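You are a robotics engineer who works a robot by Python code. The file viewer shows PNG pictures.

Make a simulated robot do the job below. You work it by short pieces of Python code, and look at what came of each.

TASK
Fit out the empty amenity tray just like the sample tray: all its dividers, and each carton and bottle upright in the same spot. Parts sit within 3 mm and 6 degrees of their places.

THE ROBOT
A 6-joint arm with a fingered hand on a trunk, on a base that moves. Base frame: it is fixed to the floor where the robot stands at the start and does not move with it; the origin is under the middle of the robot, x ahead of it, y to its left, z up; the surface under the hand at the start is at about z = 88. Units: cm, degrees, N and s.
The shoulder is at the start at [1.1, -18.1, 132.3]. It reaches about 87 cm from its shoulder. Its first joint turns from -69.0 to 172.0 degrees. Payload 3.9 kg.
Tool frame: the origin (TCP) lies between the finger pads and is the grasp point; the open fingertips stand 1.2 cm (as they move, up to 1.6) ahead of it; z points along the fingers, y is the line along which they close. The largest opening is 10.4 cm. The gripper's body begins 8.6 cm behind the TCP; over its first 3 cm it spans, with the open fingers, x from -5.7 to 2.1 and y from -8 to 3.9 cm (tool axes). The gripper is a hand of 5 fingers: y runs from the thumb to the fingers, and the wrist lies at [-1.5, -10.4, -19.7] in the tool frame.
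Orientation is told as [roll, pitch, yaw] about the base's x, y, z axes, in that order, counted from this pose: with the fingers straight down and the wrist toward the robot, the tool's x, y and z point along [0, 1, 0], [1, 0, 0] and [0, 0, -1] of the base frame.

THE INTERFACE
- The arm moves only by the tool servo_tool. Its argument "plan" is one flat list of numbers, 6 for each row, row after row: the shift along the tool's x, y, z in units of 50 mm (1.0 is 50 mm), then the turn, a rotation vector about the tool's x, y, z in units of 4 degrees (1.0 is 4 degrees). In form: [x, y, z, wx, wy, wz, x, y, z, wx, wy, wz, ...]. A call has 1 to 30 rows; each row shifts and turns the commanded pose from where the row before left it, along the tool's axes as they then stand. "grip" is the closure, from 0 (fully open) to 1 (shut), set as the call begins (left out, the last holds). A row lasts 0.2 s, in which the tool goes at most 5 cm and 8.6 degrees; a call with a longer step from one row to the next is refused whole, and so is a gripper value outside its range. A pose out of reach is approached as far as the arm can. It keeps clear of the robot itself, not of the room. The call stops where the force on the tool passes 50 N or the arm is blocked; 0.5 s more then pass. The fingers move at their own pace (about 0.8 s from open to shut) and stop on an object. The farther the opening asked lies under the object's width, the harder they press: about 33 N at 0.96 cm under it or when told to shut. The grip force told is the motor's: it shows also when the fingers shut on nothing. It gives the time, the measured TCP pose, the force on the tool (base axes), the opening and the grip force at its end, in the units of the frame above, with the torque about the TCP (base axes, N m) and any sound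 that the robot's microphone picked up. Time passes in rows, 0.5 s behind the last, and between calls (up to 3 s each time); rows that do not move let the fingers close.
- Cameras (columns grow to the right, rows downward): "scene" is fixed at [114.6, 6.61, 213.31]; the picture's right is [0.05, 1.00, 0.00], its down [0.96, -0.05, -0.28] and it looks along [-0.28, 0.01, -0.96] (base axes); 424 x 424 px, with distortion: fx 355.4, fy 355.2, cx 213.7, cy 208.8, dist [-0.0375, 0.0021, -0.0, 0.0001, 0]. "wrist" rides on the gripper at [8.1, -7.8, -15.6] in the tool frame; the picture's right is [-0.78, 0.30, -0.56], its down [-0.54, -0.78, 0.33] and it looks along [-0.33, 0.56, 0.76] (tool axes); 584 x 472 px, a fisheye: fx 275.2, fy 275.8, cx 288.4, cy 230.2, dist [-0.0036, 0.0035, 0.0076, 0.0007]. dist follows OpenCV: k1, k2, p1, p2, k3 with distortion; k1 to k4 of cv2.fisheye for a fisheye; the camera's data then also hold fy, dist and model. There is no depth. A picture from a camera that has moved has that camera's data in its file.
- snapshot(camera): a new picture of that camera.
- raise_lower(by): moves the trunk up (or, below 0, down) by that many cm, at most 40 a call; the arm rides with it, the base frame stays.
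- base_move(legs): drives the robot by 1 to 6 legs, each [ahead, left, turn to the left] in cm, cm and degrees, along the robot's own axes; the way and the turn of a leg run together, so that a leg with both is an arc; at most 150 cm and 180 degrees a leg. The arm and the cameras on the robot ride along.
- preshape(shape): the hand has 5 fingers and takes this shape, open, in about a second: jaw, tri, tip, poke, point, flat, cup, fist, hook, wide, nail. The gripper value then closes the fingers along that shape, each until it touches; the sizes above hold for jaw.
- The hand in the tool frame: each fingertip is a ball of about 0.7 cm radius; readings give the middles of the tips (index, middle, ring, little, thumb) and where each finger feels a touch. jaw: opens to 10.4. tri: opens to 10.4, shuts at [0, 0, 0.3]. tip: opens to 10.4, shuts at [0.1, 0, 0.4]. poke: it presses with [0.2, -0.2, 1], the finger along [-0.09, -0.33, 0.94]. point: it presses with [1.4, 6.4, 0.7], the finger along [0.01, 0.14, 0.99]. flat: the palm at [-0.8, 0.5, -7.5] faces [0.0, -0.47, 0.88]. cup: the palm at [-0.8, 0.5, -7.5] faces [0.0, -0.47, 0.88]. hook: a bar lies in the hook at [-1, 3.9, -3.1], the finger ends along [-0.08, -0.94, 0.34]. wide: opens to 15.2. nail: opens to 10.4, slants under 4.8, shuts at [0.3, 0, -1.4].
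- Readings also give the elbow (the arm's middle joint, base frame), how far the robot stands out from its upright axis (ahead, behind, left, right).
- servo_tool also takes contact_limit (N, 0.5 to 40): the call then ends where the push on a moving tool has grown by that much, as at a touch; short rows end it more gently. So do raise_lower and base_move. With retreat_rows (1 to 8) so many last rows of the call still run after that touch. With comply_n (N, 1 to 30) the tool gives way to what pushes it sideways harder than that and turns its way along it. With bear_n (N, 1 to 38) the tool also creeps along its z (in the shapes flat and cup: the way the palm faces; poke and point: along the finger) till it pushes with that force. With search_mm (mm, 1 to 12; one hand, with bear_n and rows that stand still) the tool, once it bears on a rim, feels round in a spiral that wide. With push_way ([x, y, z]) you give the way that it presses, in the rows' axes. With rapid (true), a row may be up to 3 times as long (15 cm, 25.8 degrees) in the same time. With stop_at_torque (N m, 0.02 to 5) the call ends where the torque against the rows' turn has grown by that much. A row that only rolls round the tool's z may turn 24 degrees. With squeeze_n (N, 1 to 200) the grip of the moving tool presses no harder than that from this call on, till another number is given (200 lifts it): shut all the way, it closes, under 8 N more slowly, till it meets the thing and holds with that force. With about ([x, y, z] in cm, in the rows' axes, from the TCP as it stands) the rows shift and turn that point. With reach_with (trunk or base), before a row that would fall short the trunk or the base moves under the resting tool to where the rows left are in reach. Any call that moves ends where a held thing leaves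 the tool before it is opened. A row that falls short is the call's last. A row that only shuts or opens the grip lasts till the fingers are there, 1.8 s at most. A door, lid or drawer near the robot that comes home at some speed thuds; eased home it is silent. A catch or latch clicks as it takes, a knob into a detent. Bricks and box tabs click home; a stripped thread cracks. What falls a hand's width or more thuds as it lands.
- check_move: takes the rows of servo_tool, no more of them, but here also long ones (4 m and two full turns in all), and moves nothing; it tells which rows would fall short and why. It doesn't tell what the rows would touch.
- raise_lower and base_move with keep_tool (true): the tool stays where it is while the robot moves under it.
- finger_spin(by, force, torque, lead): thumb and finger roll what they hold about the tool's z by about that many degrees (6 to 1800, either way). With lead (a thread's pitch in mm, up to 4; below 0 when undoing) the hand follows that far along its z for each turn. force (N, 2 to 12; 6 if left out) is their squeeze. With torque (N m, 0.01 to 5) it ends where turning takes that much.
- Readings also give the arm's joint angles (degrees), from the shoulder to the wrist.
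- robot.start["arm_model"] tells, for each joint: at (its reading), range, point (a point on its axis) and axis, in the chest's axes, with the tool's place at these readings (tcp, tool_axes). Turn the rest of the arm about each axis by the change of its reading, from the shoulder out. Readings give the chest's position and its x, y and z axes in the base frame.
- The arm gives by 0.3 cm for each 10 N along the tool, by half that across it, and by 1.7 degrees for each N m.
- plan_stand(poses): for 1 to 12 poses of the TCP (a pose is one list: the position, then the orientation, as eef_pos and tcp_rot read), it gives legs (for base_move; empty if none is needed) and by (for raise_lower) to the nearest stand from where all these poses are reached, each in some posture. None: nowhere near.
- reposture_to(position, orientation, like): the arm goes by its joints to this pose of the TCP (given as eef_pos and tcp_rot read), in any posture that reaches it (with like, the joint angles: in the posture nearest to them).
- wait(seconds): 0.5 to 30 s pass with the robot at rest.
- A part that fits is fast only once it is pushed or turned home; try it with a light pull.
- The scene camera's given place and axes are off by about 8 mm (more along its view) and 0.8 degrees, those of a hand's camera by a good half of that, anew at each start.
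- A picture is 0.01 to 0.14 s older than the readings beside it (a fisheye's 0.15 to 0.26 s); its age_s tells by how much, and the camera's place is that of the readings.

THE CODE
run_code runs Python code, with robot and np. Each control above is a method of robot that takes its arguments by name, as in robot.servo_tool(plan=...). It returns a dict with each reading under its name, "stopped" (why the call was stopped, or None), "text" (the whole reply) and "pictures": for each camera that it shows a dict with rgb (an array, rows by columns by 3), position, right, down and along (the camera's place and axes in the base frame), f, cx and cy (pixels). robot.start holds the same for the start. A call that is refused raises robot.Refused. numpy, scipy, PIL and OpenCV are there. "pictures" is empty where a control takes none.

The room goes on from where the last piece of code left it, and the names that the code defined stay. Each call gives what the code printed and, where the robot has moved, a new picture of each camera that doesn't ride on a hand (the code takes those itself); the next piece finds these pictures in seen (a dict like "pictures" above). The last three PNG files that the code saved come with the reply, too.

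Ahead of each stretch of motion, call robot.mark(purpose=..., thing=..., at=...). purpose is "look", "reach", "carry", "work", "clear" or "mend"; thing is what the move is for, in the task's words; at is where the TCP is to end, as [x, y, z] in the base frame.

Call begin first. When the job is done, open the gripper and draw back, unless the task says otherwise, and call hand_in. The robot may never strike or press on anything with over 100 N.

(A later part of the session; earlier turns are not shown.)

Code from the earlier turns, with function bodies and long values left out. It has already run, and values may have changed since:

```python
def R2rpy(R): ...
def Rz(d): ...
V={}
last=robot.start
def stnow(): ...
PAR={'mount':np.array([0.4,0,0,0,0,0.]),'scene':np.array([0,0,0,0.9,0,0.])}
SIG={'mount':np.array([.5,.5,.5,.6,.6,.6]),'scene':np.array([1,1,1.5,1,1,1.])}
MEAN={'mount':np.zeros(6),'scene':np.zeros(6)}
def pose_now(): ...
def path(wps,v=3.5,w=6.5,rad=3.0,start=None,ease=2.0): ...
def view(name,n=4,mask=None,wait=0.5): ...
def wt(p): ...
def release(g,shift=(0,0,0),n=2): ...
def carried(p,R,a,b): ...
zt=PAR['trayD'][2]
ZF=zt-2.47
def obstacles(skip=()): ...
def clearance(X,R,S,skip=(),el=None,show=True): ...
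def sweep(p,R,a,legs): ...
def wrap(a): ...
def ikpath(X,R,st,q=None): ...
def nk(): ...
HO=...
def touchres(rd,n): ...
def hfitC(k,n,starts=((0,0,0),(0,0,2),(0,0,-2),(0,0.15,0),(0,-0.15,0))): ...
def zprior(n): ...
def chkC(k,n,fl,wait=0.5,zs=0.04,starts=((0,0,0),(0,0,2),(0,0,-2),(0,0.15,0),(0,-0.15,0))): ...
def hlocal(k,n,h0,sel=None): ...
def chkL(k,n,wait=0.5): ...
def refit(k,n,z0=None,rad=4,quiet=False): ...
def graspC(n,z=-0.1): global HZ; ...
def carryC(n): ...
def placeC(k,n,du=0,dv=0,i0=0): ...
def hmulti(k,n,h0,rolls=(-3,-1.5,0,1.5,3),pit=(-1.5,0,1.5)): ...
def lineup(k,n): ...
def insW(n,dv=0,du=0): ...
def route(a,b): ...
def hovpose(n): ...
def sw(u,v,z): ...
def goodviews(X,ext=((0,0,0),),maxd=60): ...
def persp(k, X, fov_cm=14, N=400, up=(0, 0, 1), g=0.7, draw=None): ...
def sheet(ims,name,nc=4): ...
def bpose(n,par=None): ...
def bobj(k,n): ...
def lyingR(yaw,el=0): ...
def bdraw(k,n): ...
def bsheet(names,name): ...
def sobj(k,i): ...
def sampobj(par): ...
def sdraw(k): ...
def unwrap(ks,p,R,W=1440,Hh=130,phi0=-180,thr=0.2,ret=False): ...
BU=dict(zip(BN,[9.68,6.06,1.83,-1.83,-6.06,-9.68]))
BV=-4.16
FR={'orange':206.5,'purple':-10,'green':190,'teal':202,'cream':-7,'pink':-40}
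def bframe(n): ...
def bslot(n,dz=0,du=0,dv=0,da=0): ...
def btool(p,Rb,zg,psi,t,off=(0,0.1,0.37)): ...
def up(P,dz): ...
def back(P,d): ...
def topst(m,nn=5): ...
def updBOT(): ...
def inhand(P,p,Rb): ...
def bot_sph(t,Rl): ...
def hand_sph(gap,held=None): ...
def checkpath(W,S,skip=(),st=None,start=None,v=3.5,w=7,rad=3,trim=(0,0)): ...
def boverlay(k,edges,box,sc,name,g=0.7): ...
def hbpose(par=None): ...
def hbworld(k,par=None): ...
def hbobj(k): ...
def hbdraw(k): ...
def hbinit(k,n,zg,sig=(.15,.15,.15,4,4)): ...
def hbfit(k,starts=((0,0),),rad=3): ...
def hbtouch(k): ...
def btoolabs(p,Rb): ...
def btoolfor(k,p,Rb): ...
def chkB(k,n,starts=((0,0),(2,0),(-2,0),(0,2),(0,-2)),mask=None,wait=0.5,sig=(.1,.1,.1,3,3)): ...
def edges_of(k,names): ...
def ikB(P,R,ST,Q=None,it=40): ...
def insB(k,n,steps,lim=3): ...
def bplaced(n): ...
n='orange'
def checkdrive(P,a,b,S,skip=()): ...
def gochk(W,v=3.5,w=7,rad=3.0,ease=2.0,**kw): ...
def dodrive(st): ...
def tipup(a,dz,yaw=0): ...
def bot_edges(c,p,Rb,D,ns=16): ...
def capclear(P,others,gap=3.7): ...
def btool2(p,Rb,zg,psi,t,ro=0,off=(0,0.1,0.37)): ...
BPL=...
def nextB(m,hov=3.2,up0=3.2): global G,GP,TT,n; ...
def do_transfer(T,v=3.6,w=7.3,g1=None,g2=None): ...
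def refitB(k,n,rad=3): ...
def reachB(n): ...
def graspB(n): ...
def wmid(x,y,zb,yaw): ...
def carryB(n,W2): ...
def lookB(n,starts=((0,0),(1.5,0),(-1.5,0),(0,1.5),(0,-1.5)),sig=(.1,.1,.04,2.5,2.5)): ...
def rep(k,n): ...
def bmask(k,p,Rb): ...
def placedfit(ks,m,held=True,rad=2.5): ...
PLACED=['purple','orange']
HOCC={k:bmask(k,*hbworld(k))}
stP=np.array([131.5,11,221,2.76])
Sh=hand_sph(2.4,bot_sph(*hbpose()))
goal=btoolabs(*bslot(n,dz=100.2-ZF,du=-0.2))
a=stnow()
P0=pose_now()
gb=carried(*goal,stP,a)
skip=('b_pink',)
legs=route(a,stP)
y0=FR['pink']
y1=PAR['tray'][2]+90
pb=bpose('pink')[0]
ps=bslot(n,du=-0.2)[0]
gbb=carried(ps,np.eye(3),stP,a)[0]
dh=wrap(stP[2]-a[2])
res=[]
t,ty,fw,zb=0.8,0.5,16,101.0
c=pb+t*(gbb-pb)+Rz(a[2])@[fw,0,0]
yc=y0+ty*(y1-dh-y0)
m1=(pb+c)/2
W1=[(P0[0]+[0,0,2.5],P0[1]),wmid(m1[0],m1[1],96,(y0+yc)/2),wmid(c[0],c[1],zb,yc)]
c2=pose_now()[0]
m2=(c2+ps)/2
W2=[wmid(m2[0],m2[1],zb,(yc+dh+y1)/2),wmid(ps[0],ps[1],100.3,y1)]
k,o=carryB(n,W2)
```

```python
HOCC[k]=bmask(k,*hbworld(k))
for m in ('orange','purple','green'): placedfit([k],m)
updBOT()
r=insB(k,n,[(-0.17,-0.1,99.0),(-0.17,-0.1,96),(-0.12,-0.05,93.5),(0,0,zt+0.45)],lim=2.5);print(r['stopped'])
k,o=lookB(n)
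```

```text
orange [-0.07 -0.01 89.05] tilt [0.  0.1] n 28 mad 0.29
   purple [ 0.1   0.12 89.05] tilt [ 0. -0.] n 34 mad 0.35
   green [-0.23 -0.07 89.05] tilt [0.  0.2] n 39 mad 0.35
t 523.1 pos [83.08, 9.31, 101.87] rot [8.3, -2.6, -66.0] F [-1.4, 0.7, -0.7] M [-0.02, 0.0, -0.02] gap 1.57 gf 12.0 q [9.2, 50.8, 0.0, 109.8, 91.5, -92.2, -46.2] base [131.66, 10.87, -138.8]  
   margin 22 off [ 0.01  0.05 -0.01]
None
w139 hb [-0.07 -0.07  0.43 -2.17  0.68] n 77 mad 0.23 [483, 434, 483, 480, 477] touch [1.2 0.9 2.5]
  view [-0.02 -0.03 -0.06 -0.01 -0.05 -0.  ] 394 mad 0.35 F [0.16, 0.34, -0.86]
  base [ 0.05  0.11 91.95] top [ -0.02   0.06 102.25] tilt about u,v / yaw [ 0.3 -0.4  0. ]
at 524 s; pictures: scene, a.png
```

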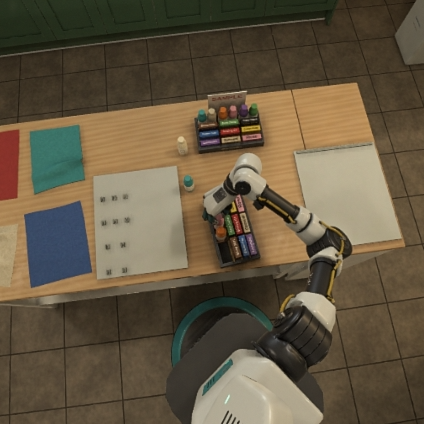

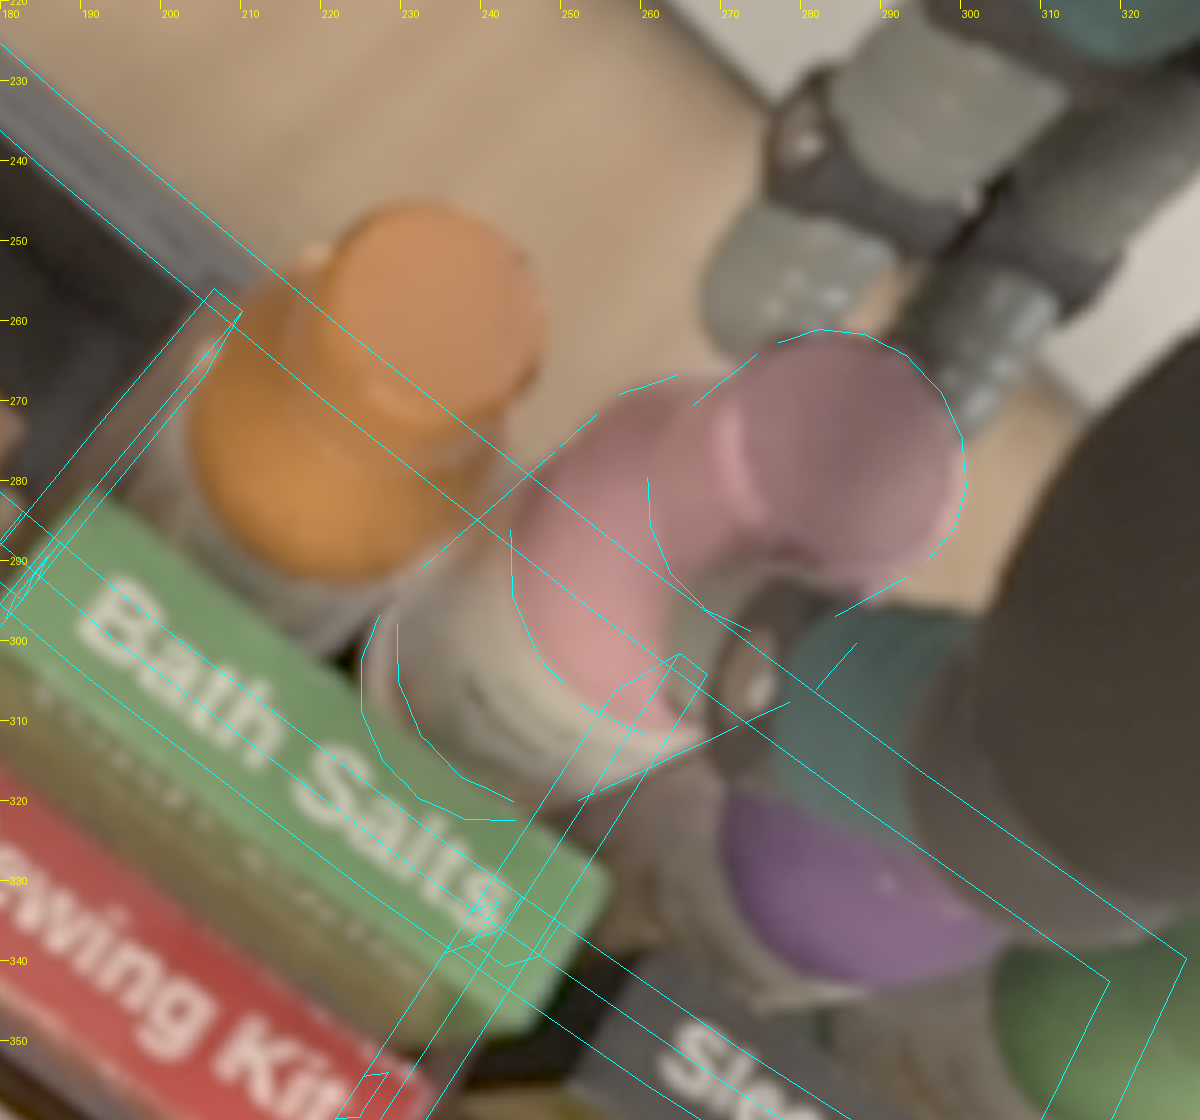

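```python
r=insB(k,n,[(0,0,zt+0.2),(0,0,zt-0.1),(0,0,zt-0.5),(0,0,zt-1.2),(0,0,ZF+0.6),(0,0,ZF+0.12),(0,0,ZF-0.1)],lim=2.5)
print(r['stopped'])
k,o=lookB(n)
```

```text
t 526.0 pos [83.2, 9.32, 98.91] rot [7.9, -2.4, -66.1] F [-0.5, 0.1, -1.2] M [-0.01, -0.01, 0.02] gap 1.53 gf 11.7 q [7.7, 47.3, 0.0, 107.9, 87.4, -92.1, -49.3] base [131.66, 10.87, -138.8] STOP stopped in row 7: the force on the tool changed by as much as was asked; the commanded pose now lies on the row's line, as far along as the tool got
   margin 24 off [0.1  0.04 0.01]
stopped in row 7: the force on the tool changed by as much as was asked; the commanded pose now lies on the row's line, as far along as the tool got
w140 hb [-0.08 -0.09  0.43 -0.76  2.82] n 72 mad 0.36 [311, 381, 341, 379, 313] touch [1.2 0.2 1.2]
  view [-0.02 -0.09  0.04  0.   -0.05  0.11] 425 mad 0.26 F [-0.32, 0.12, -0.68]
  base [-0.21 -0.33 89.1 ] top [ 0.05 -0.02 99.39] tilt about u,v / yaw [-1.7  1.4  0.1]
at 526 s; pictures: scene, a.png
```

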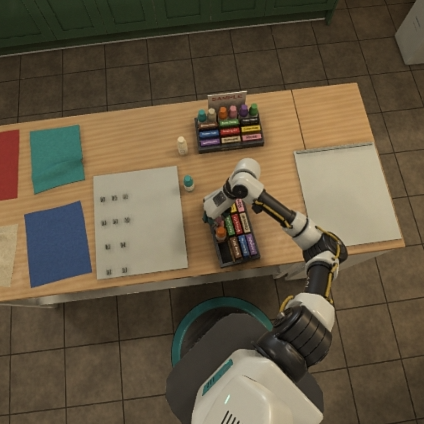

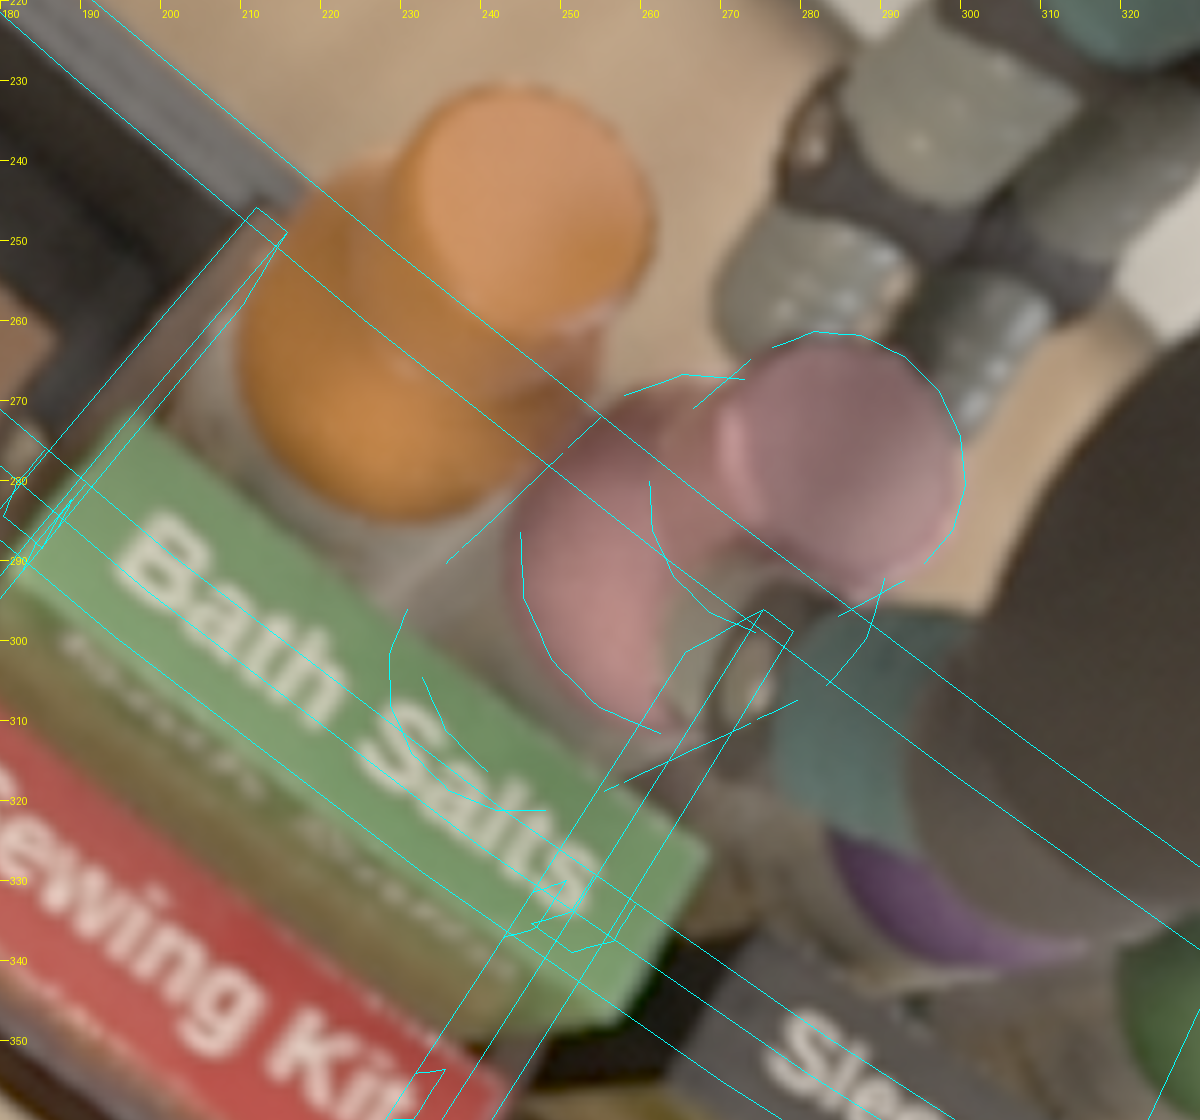

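```python
robot.mark(purpose='clear',thing='pink bottle',at=[float(x) for x in pose_now()[0]+[0,0,3.2]])
release(0.62);bplaced(n);PLACED.append(n)
k=nk();view(k,mask=HO)
placedfit([k],'pink');placedfit([k],'orange');updBOT()
boverlay(k,bdraw(k,'pink')+bdraw(k,'orange')+edges_of(k,['tray']),(180,220,330,360),7,'a.png',g=0.55)
st=stnow()
for psi in (205,210,215,220):
  for t,ro in ((0,0),(8,0),(8,-4)):
    Gc=btool2(*bframe('cream'),9.45,psi,t,ro);Pc=btool2(*bslot('cream'),9.45,psi,t,ro)
    print(psi,t,ro,[ikpath(np.array([X[0],X[0]+[0,0,5]]),np.array([X[1]]*2),st)[1].round(0) for X in (Gc,Pc)],round(capclear(Pc,['orange','pink']),2),round(capclear(Pc,['orange','pink'],2.4),2))
```

```text
t 528.1 pos [83.22, 9.37, 98.89] rot [7.9, -2.4, -66.1] F [0.4, -0.2, -0.6] M [0.04, 0.03, 0.02] gap 3.91 gf 0.1 q [7.6, 47.5, 0.0, 107.9, 87.5, -92.0, -49.4] base [131.66, 10.87, -138.8]  
   touch None
   pink [ 0.21 -0.03 89.05] tilt [ 0. -0.] n 42 mad 0.36
   orange [ 0.01 -0.15 89.05] tilt [ 0.  -0.2] n 44 mad 0.22
205 0 0 [array([ 6., 17.]), array([17.,  2.])] 1.94 1.85
205 8 0 [array([ 9., 20.]), array([22., 18.])] 1.88 1.66
205 8 -4 [array([19., 27.]), array([24., 15.])] 1.85 1.67
210 0 0 [array([ 6., 17.]), array([18., 10.])] 1.72 1.66
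210 8 0 [array([ 6., 18.]), array([17., 20.])] 1.61 1.44
210 8 -4 [array([17., 26.]), array([21., 20.])] 1.61 1.43
215 0 0 [array([ 5., 17.]), array([20., 15.])] 1.48 1.43
215 8 0 [array([-4., 15.]), array([11., 13.])] 1.33 1.21
215 8 -4 [array([14., 24.]), array([14., 17.])] 1.33 1.18
220 0 0 [array([ 1., 15.]), array([19., 17.])] 1.24 1.2
220 8 0 [array([-99.,  10.]), array([5., 7.])] 1.06 0.98
220 8 -4 [array([10., 21.]), array([ 8., 10.])] 1.03 0.94
at 529 s; pictures: scene, a.png
```

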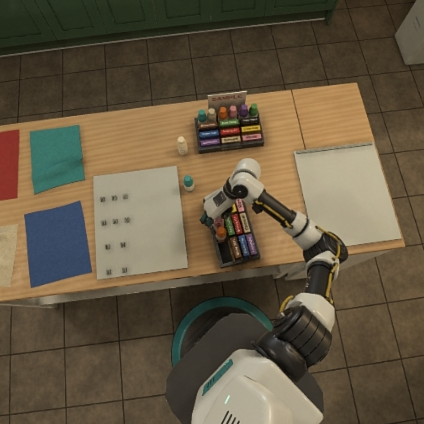

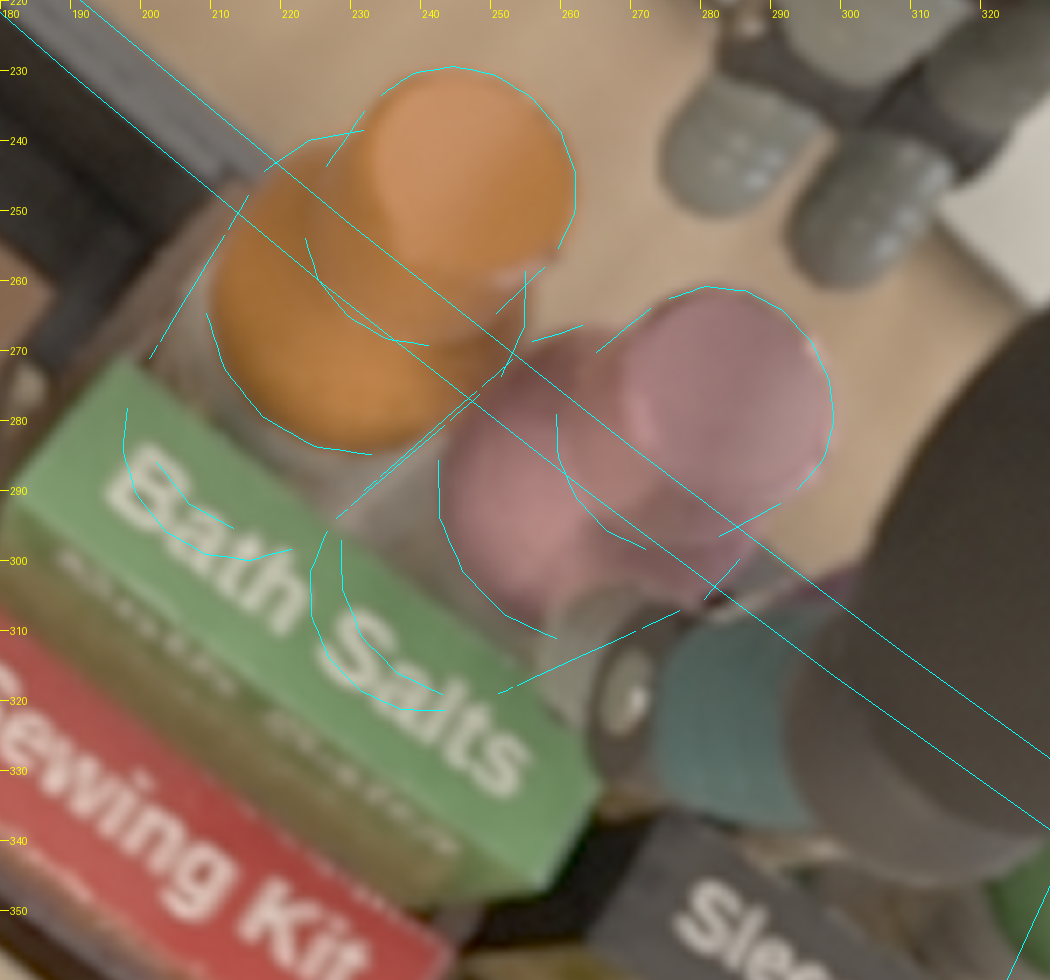

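```python
BPL['cream']=((9.45,208,8,-4),list(st),list(st))
nextB('cream')
```

```text
transfer z,t,fw,margin,clear,rows (102, 0.5, 0, 23, 1.5, 0, 17) legs []
[(array([ 83.2,   9.2, 102.3]), array([  8.,  -2., -66.])), (array([ 67.8,   3.4, 102. ]), array([   0.,    0., -113.])), (array([ 52.3,  -2.4, 101.9]), array([   8.,   -4., -160.])), (array([ 52.3,  -2.4, 101.1]), array([   8.,   -4., -160.]))]
at 529 s; pictures: none, as the robot has not moved
```

```python
ok=reachB(n);print(ok)
k=list(V.keys())[-1];unwrap([k],*bframe(n),phi0=-180,thr=0.1).save('b.png')
```

```text
t 533.2 pos [52.25, -2.29, 101.08] rot [8.4, -3.9, -159.8] F [0.4, -0.9, -0.1] M [0.02, 0.01, 0.03] gap 4.27 gf 0.1 q [51.8, 18.3, 0.0, 46.3, 12.8, -57.6, 10.4] base [131.66, 10.87, -138.8]  
   rows 17 margin 23 off [-0.05  0.08  0.  ] [-0.02 -0.33 -0.22]
   cream [52.15 -2.51 88.13 -0.04  0.  ] d [-0.03  0.    0.06  0.28 -0.14] n 79 mad 0.41
True
at 534 s; pictures: scene, a.png, b.png
```

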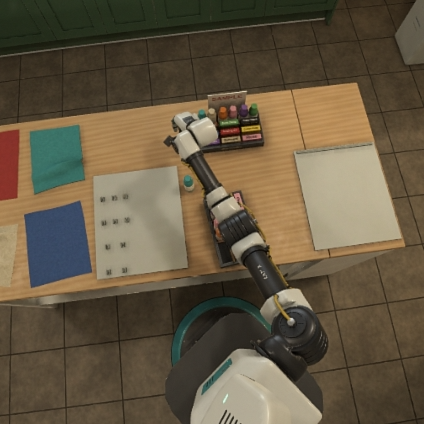

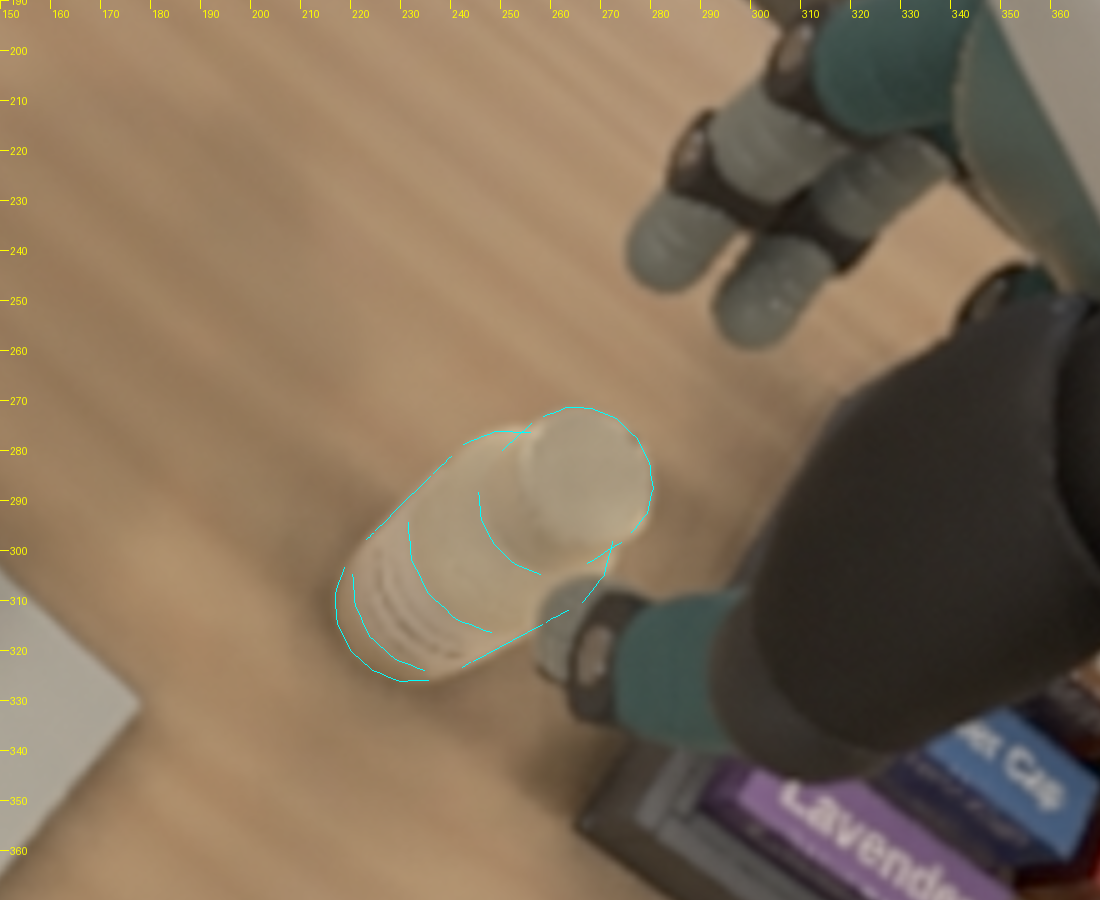

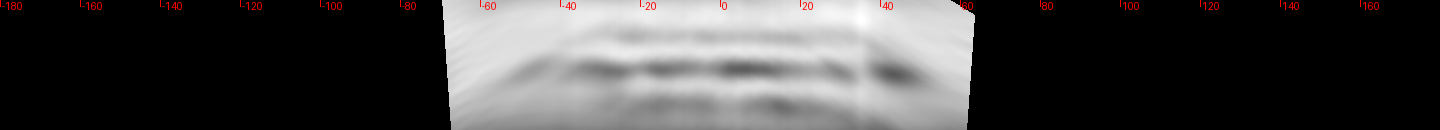

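```python
Gc=btool2(*bframe(n),*BPL[n][0]);cl=clearance(Gc[0][None],Gc[1][None],hand_sph(4.3),('b_cream',))
if cl>0.8: graspB(n)
```

```text
clear [(2.5, 'samp', 0, 7), (8.2, 'b_teal', 0, 11), (8.3, 'table', 0, 9)]
t 535.5 pos [52.21, -2.42, 97.84] rot [8.4, -4.2, -159.8] F [0.6, -0.3, 0.0] M [0.04, 0.0, -0.04] gap 4.27 gf 0.3 q [52.1, 17.5, 0.0, 40.0, 12.6, -51.3, 9.4] base [131.66, 10.87, -138.8]  
   rows 5 margin 17 off [-0.04 -0.01 -0.1 ] [-0.4   0.09 -0.22]
   cream [52.17 -2.56 88.12 -0.03  0.02] d [ 0.02 -0.06 -0.01  0.01  0.02] n 91 mad 0.26
axis point in tool [0.03 0.01 0.3 ]
t 537.5 pos [52.2, -2.45, 97.8] rot [8.4, -4.2, -159.8] F [-0.2, 0.0, 0.4] M [-0.03, -0.01, -0.02] gap 1.87 gf 6.0 q [52.2, 17.5, 0.0, 39.8, 12.5, -51.1, 9.4] base [131.66, 10.87, -138.8]  
   tips [[0.98, 1.39, 0.44], [-0.89, 1.65, 0.44], [-2.49, -0.72, -5.71], [-3.61, -0.81, -6.17], [0.01, -1.8, 0.36]] ['touch: [[0.62, 1.01, 0.3], [-0.63, 1.05, 0.38], -, -, [-0.06, -1.15, 0.29]]']
w144 hb [-0.04  0.03  0.29 -0.18 -0.58] n 89 mad 0.25 [443, 466, 437, 293, 317] touch [0.5 2.1 2.9]
at 538 s; pictures: scene, a.png
```

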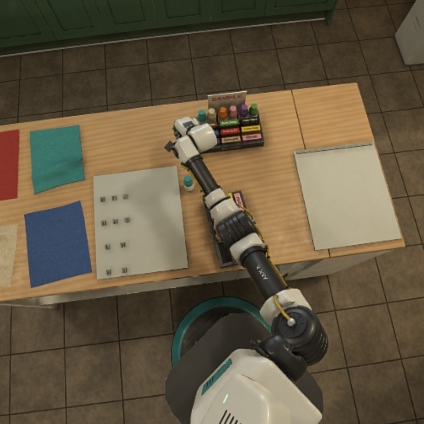

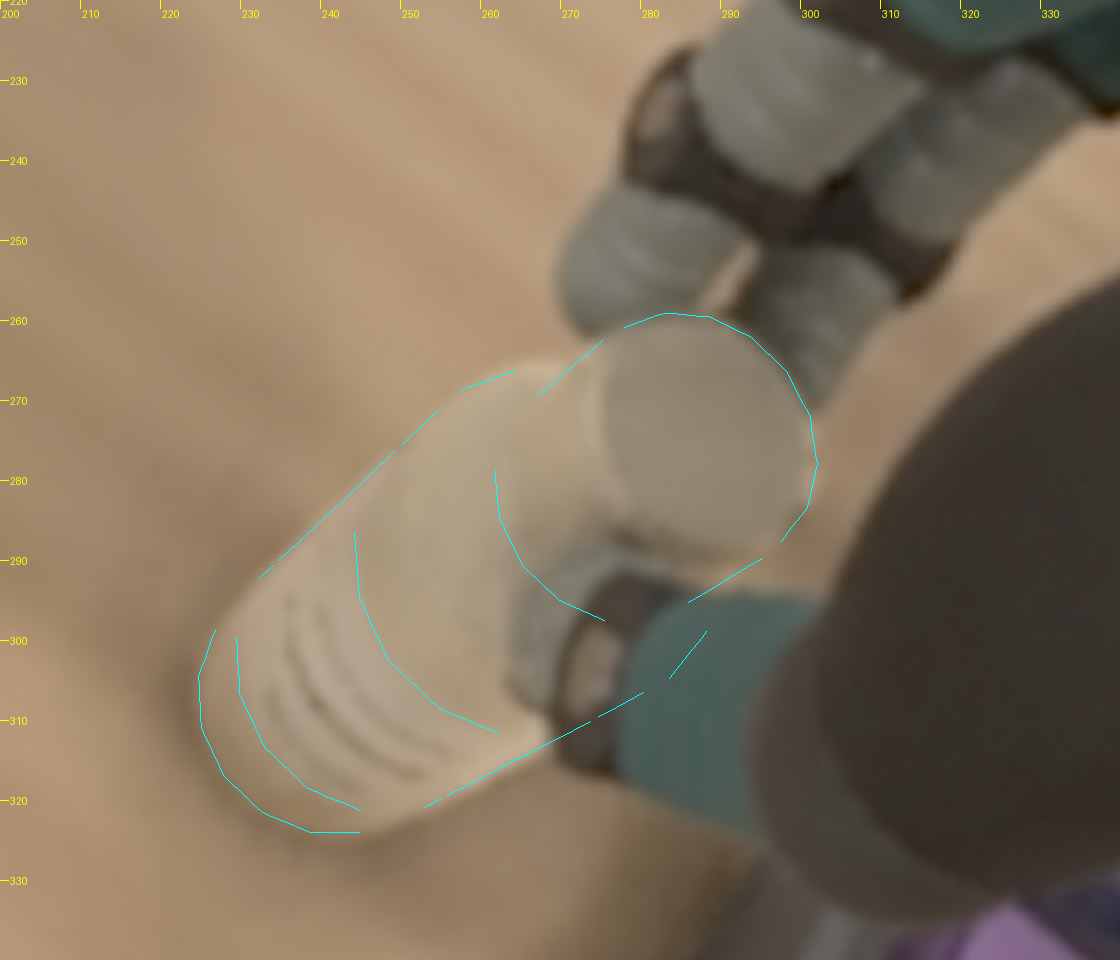

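```python
P0=pose_now();Sh=hand_sph(2.4,bot_sph(*hbpose()));y0=FR['cream']
W2=[(P0[0]+[0,0,2.2],P0[1]),wmid(58,-6,92.0,y0+18),wmid(68,-7.5,92.8,y0+45),wmid(82,-2.5,93,y0+85),btoolabs(*bslot(n,dz=93-ZF,du=0.7,dv=-4.8)),btoolabs(*bslot(n,dz=92.8-ZF,du=0.5,dv=-0.35))]
print(checkpath(W2,Sh,('b_cream',),trim=(2,0)))
rows,X,R=path(W2,3,7,3);Q,mg,el=ikpath(X,R,stnow());print(mg.round(0))
for i in range(0,len(X),2): clearance(X[i:i+1],R[i:i+1],Sh,('b_cream',),el[i:i+1])
```

```text
rows 20 margin 12.0 q2max 60.0 elbow z 109.0
   clear [(1.2, 'brown', 17, 17), (1.3, 'b_orange', 17, 17), (1.3, 'tray', 17, 22)]
1.2
[19. 25. 32. 38. 41. 40. 37. 33. 29. 26. 23. 20. 16. 13. 12. 12. 12. 14. 19. 21. 20.]
   clear [(0.6, 'table', 0, 25), (3.1, 'samp', 0, 7), (8.6, 'sign', 0, 32)]
   clear [(2.8, 'table', 0, 25), (5.8, 'samp', 0, 20), (8.2, 'b_teal', 0, 11)]
   clear [(3.8, 'table', 0, 22), (5.4, 'b_teal', 0, 9), (8.9, 'samp', 0, 7)]
   clear [(3.0, 'b_teal', 0, 17), (4.2, 'table', 0, 23), (9.7, 'b_orange', 0, 34)]
   clear [(3.3, 'b_teal', 0, 17), (4.5, 'table', 0, 23), (9.1, 'b_orange', 0, 34)]
   clear [(4.5, 'b_teal', 0, 17), (4.6, 'table', 0, 17), (8.0, 'tray', 0, 23)]
   clear [(4.7, 'table', 0, 17), (7.3, 'tray', 0, 23), (7.4, 'b_green', 0, 10)]
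   clear [(4.7, 'table', 0, 22), (5.7, 'tray', 0, 22), (6.1, 'b_pink', 0, 10)]
   clear [(3.0, 'tray', 0, 22), (3.6, 'b_orange', 0, 17), (4.1, 'b_pink', 0, 9)]
   clear [(1.4, 'tray', 0, 23), (1.7, 'b_orange', 0, 17), (4.1, 'brown', 0, 17)]
   clear [(1.2, 'brown', 0, 17), (1.3, 'b_orange', 0, 17), (1.3, 'tray', 0, 22)]
at 538 s; pictures: none, as the robot has not moved
```

```python
k,o=carryB(n,W2)
```

```text
t 543.2 pos [91.24, 10.85, 102.51] rot [7.8, -4.4, -51.0] F [0.4, -0.3, -0.7] M [0.01, 0.0, 0.02] gap 1.55 gf 11.8 q [-0.5, 58.5, 0.0, 123.0, 100.9, -88.2, -51.6] base [131.66, 10.87, -138.8]  
   rows 21 margin 12 off [-0.07  0.17 -0.03] [0.08 0.21 0.13]
w145 hb [-0.1  -0.05  0.31 -2.6  -0.18] n 66 mad 0.21 [309, 226, 350, 276, 290] touch [1.9 2.2 1.2]
  view [-0.06 -0.04  0.   -0.02 -0.02  0.04] 335 mad 0.35 F [0.24, 0.18, -0.52]
  base [ 0.67 -0.24 92.74] top [  0.29  -0.2  103.03] tilt about u,v / yaw [-0.3 -2.1  0.2]
at 544 s; pictures: scene, a.png
```

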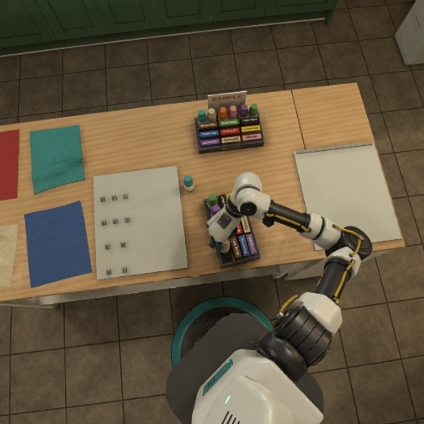

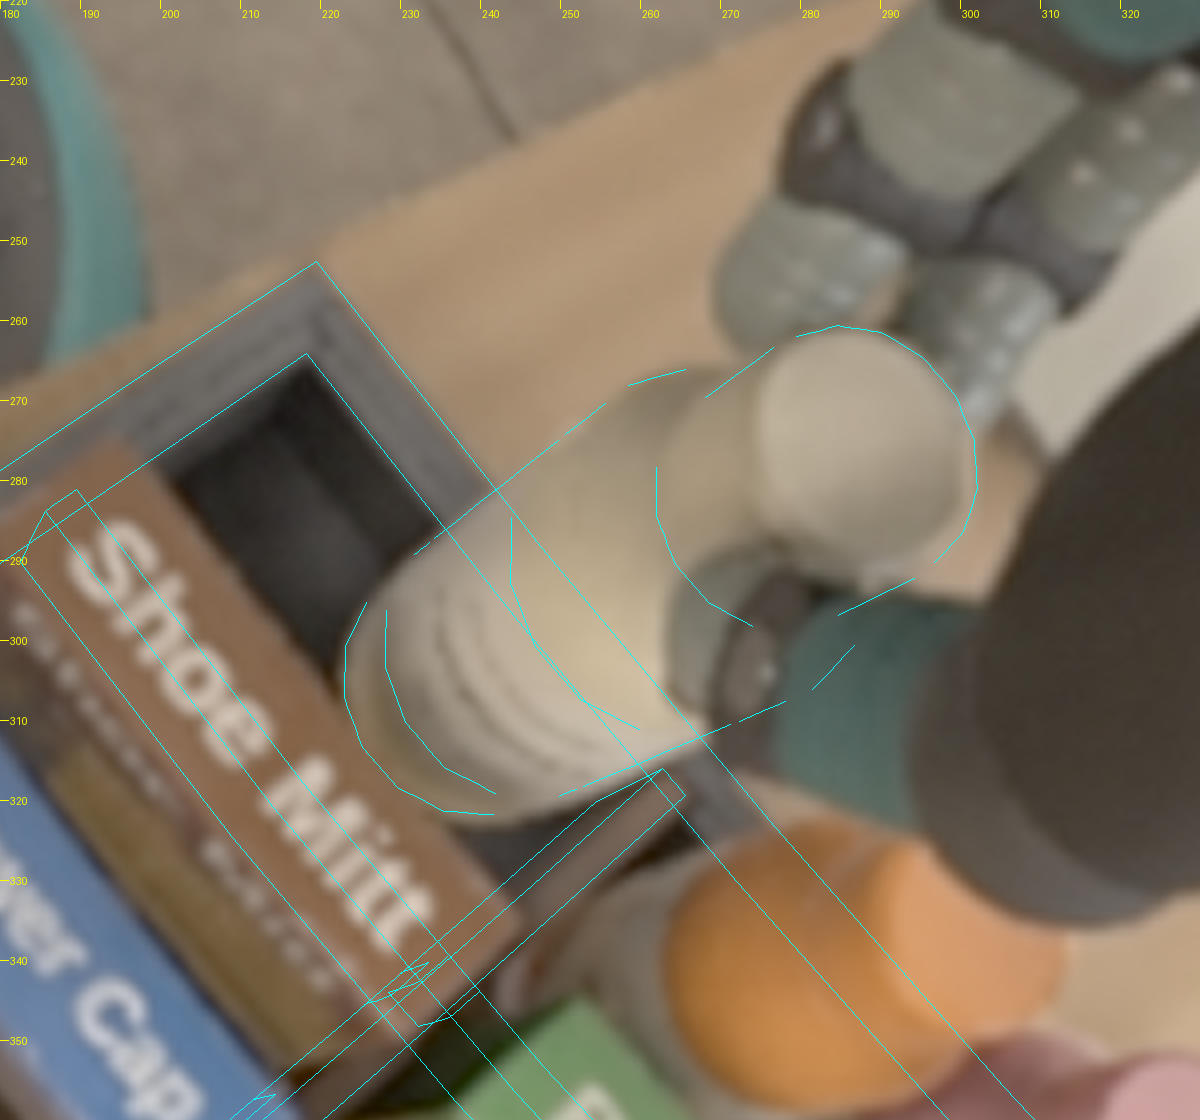

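```python
r=insB(k,n,[(0.3,-0.05,zt+0.7),(0.2,0,zt+0.4)],lim=2.5);print(r['stopped'])
k,o=lookB(n)
```

```text
t 544.5 pos [91.22, 11.0, 101.68] rot [6.3, -3.0, -50.9] F [-0.5, 0.0, -1.5] M [0.05, 0.02, 0.0] gap 1.55 gf 12.2 q [-2.3, 59.0, 0.0, 124.0, 98.6, -86.5, -52.6] base [131.66, 10.87, -138.8]  
   margin 18 off [ 0.11  0.03 -0.02]
None
w146 hb [ 0.01 -0.03  0.34 -1.65 -1.2 ] n 62 mad 0.32 [327, 321, 315, 323, 342] touch [1.9 1.6 1.1]
  view [-0.1  -0.03  0.05 -0.03  0.01  0.13] 353 mad 0.41 F [0.19, -0.14, -0.98]
  base [ 0.25  0.31 91.9 ] top [  0.38   0.08 102.2 ] tilt about u,v / yaw [1.3 0.7 0.2]
at 545 s; pictures: scene, a.png
```

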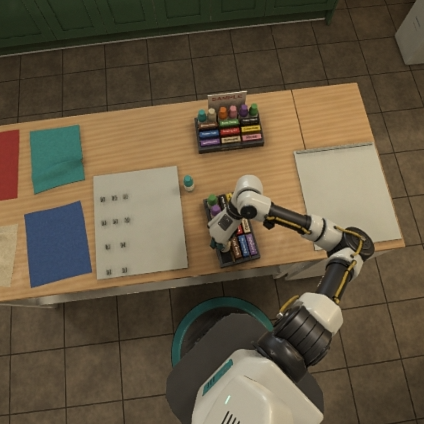

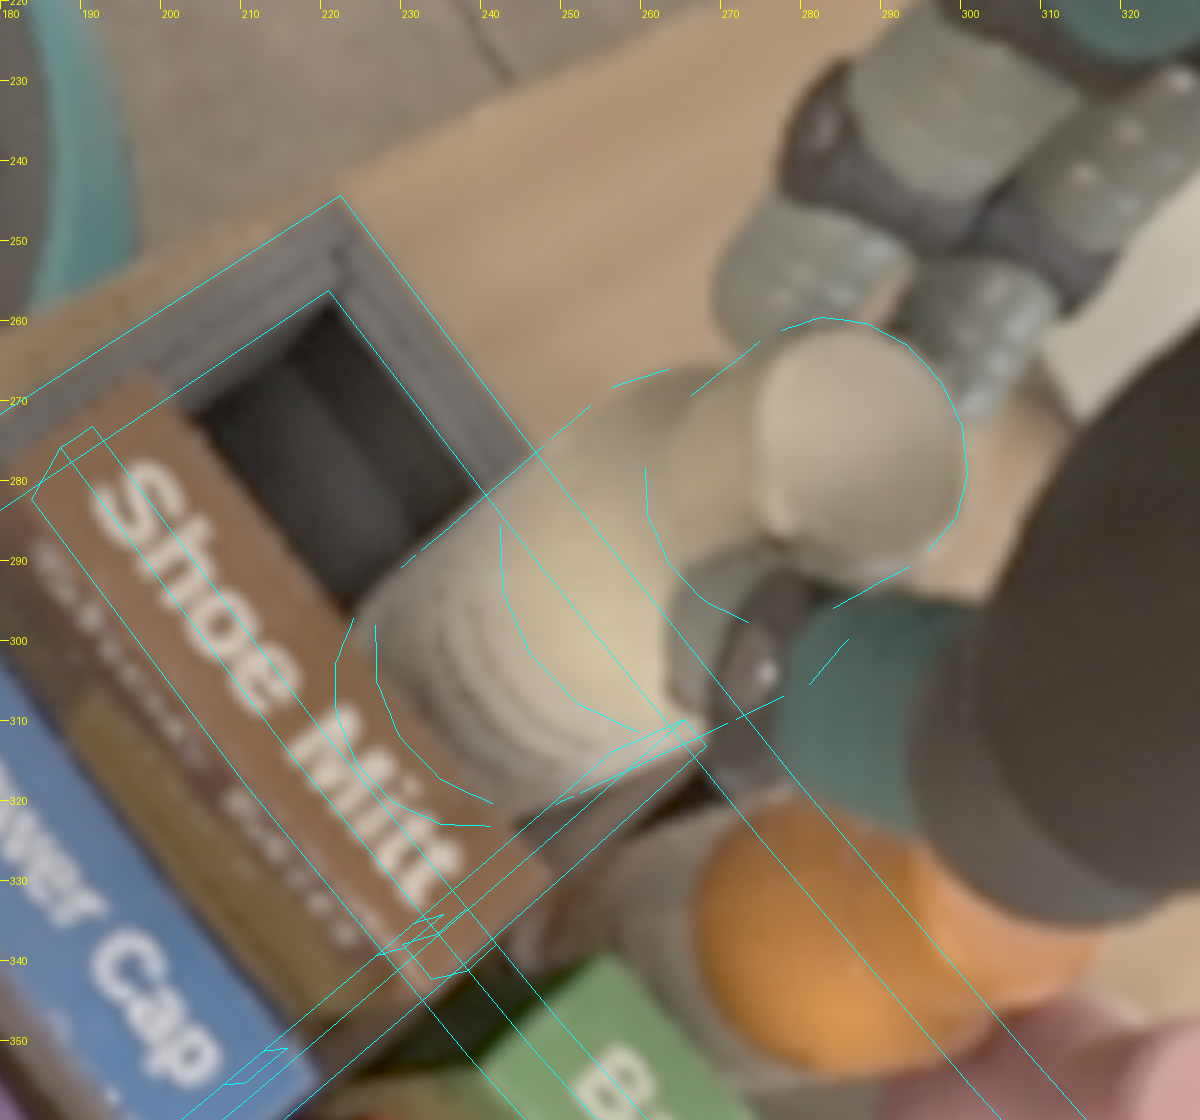

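```python
boverlay('w145',hbdraw('w145'),(215,252,310,330),12,'a.png',g=0.8)
boverlay('w146',hbdraw('w145'),(215,252,310,330),12,'b.png',g=0.8)
```

```text
at 545 s; pictures: a.png, b.png
```

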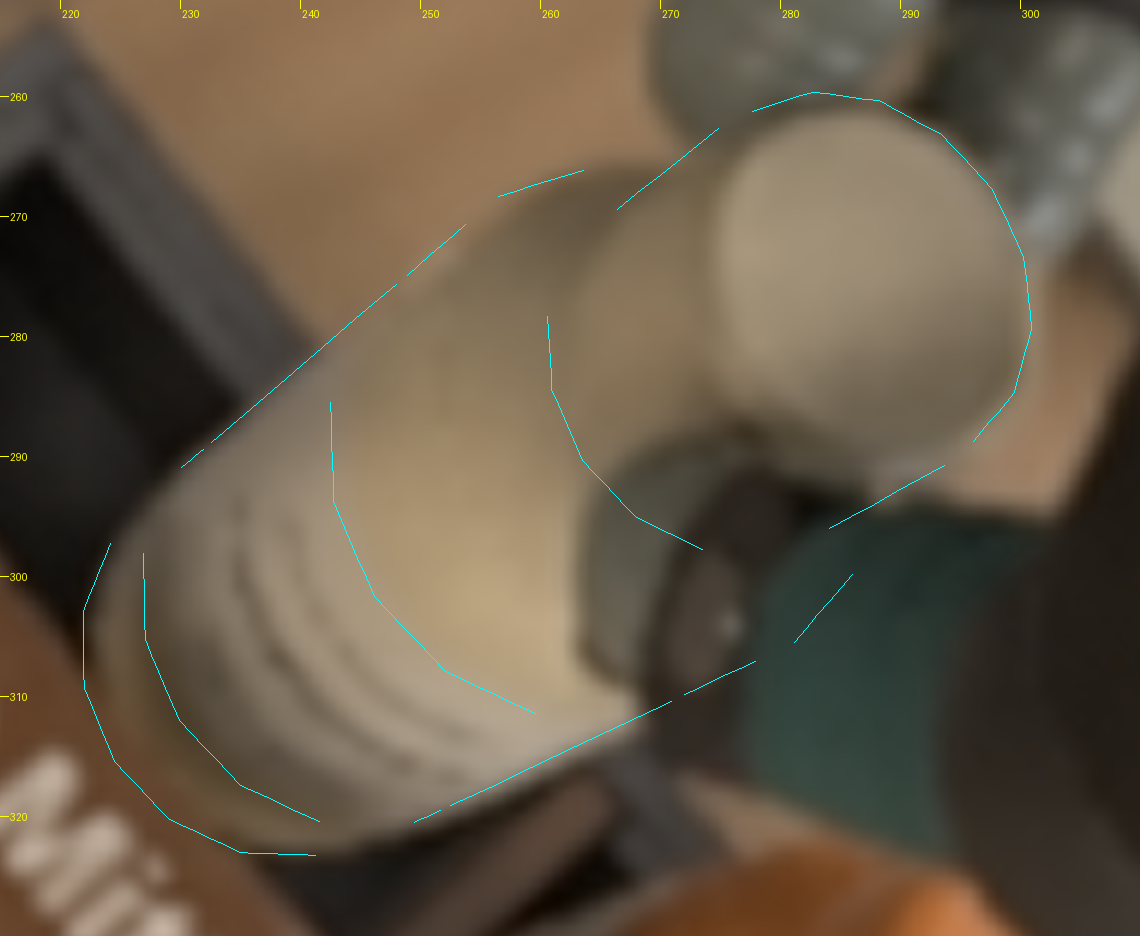

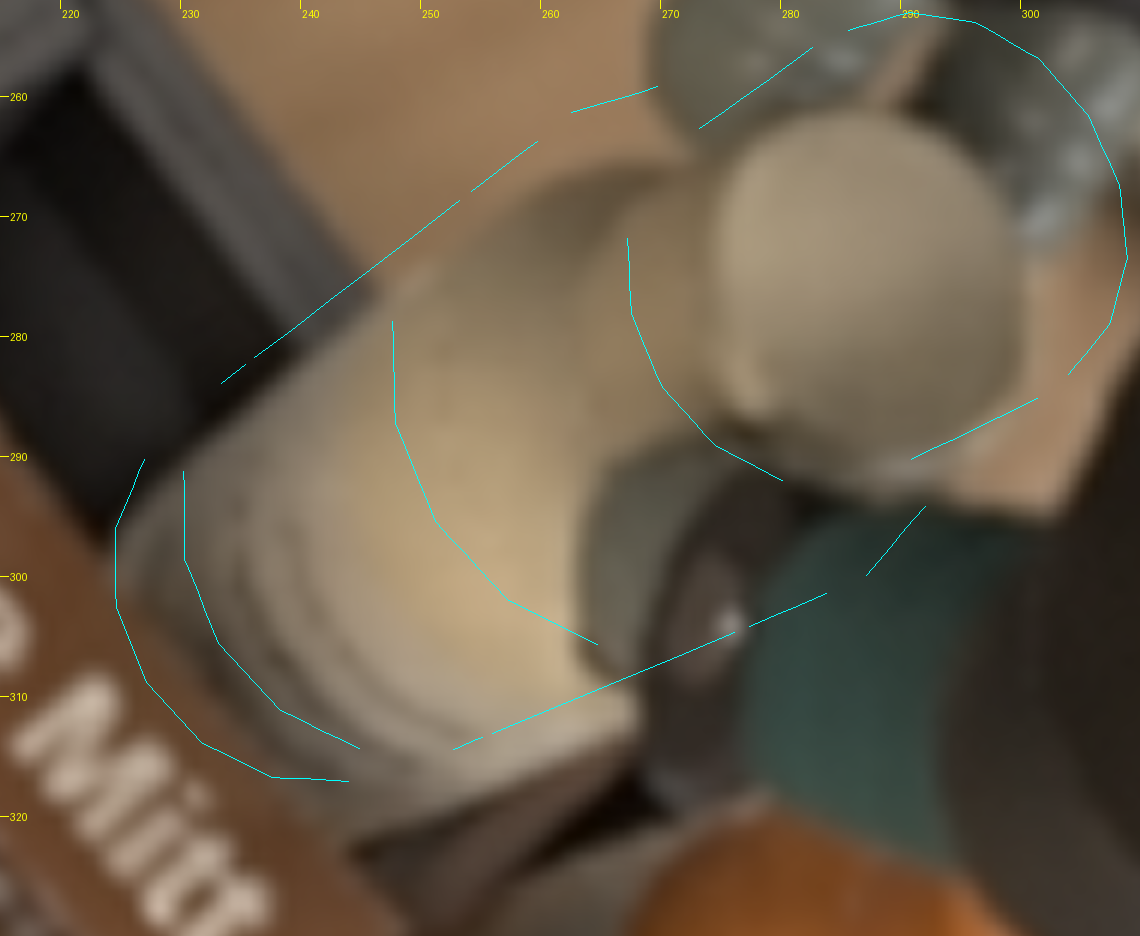

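```python
PAR['hb']=np.array([-0.09,-0.05,0.31,-2.0,0.0]);MEAN['hb']=PAR['hb'].copy();SIG['hb'][:]=[.05,.05,.02,2,2]
hbfit('w145',((0,0),(.5,0),(-.5,0),(0,.5),(0,-.5),(1,0)),rad=1.5)
boverlay('w145',hbdraw('w145'),(215,252,310,330),12,'a.png',g=0.8)
def showhb(k):
    p,Rb=hbworld(k);o=np.array([BU[n],BV,0]);print('  base',(wt(p)-o).round(2),'top',(wt(p+10.3*Rb[:,2])-o).round(2))
showhb('w146')
for h in ([-0.09,-0.05,0.31,-2.0,0.0],[-0.09,-0.05,0.31,-1.6,-0.3]):
    sv=PAR['hb'].copy();PAR['hb']=np.array(h);showhb('w146');boverlay('w145',hbdraw('w145'),(215,252,310,330),12,'b.png',g=0.8);PAR['hb']=sv
```

```text
w145 hb [-0.1  -0.06  0.32 -2.65 -0.13] n 66 mad 0.18 [361, 361, 361, 361, 361, 293] touch [1.9 2.3 1.2]
  base [ 0.3   0.11 91.91] top [  0.26   0.07 102.21]
  base [ 0.21  0.08 91.92] top [  0.28   0.07 102.22]
  base [ 0.14  0.13 91.92] top [  0.29   0.07 102.22]
at 545 s; pictures: a.png, b.png
```

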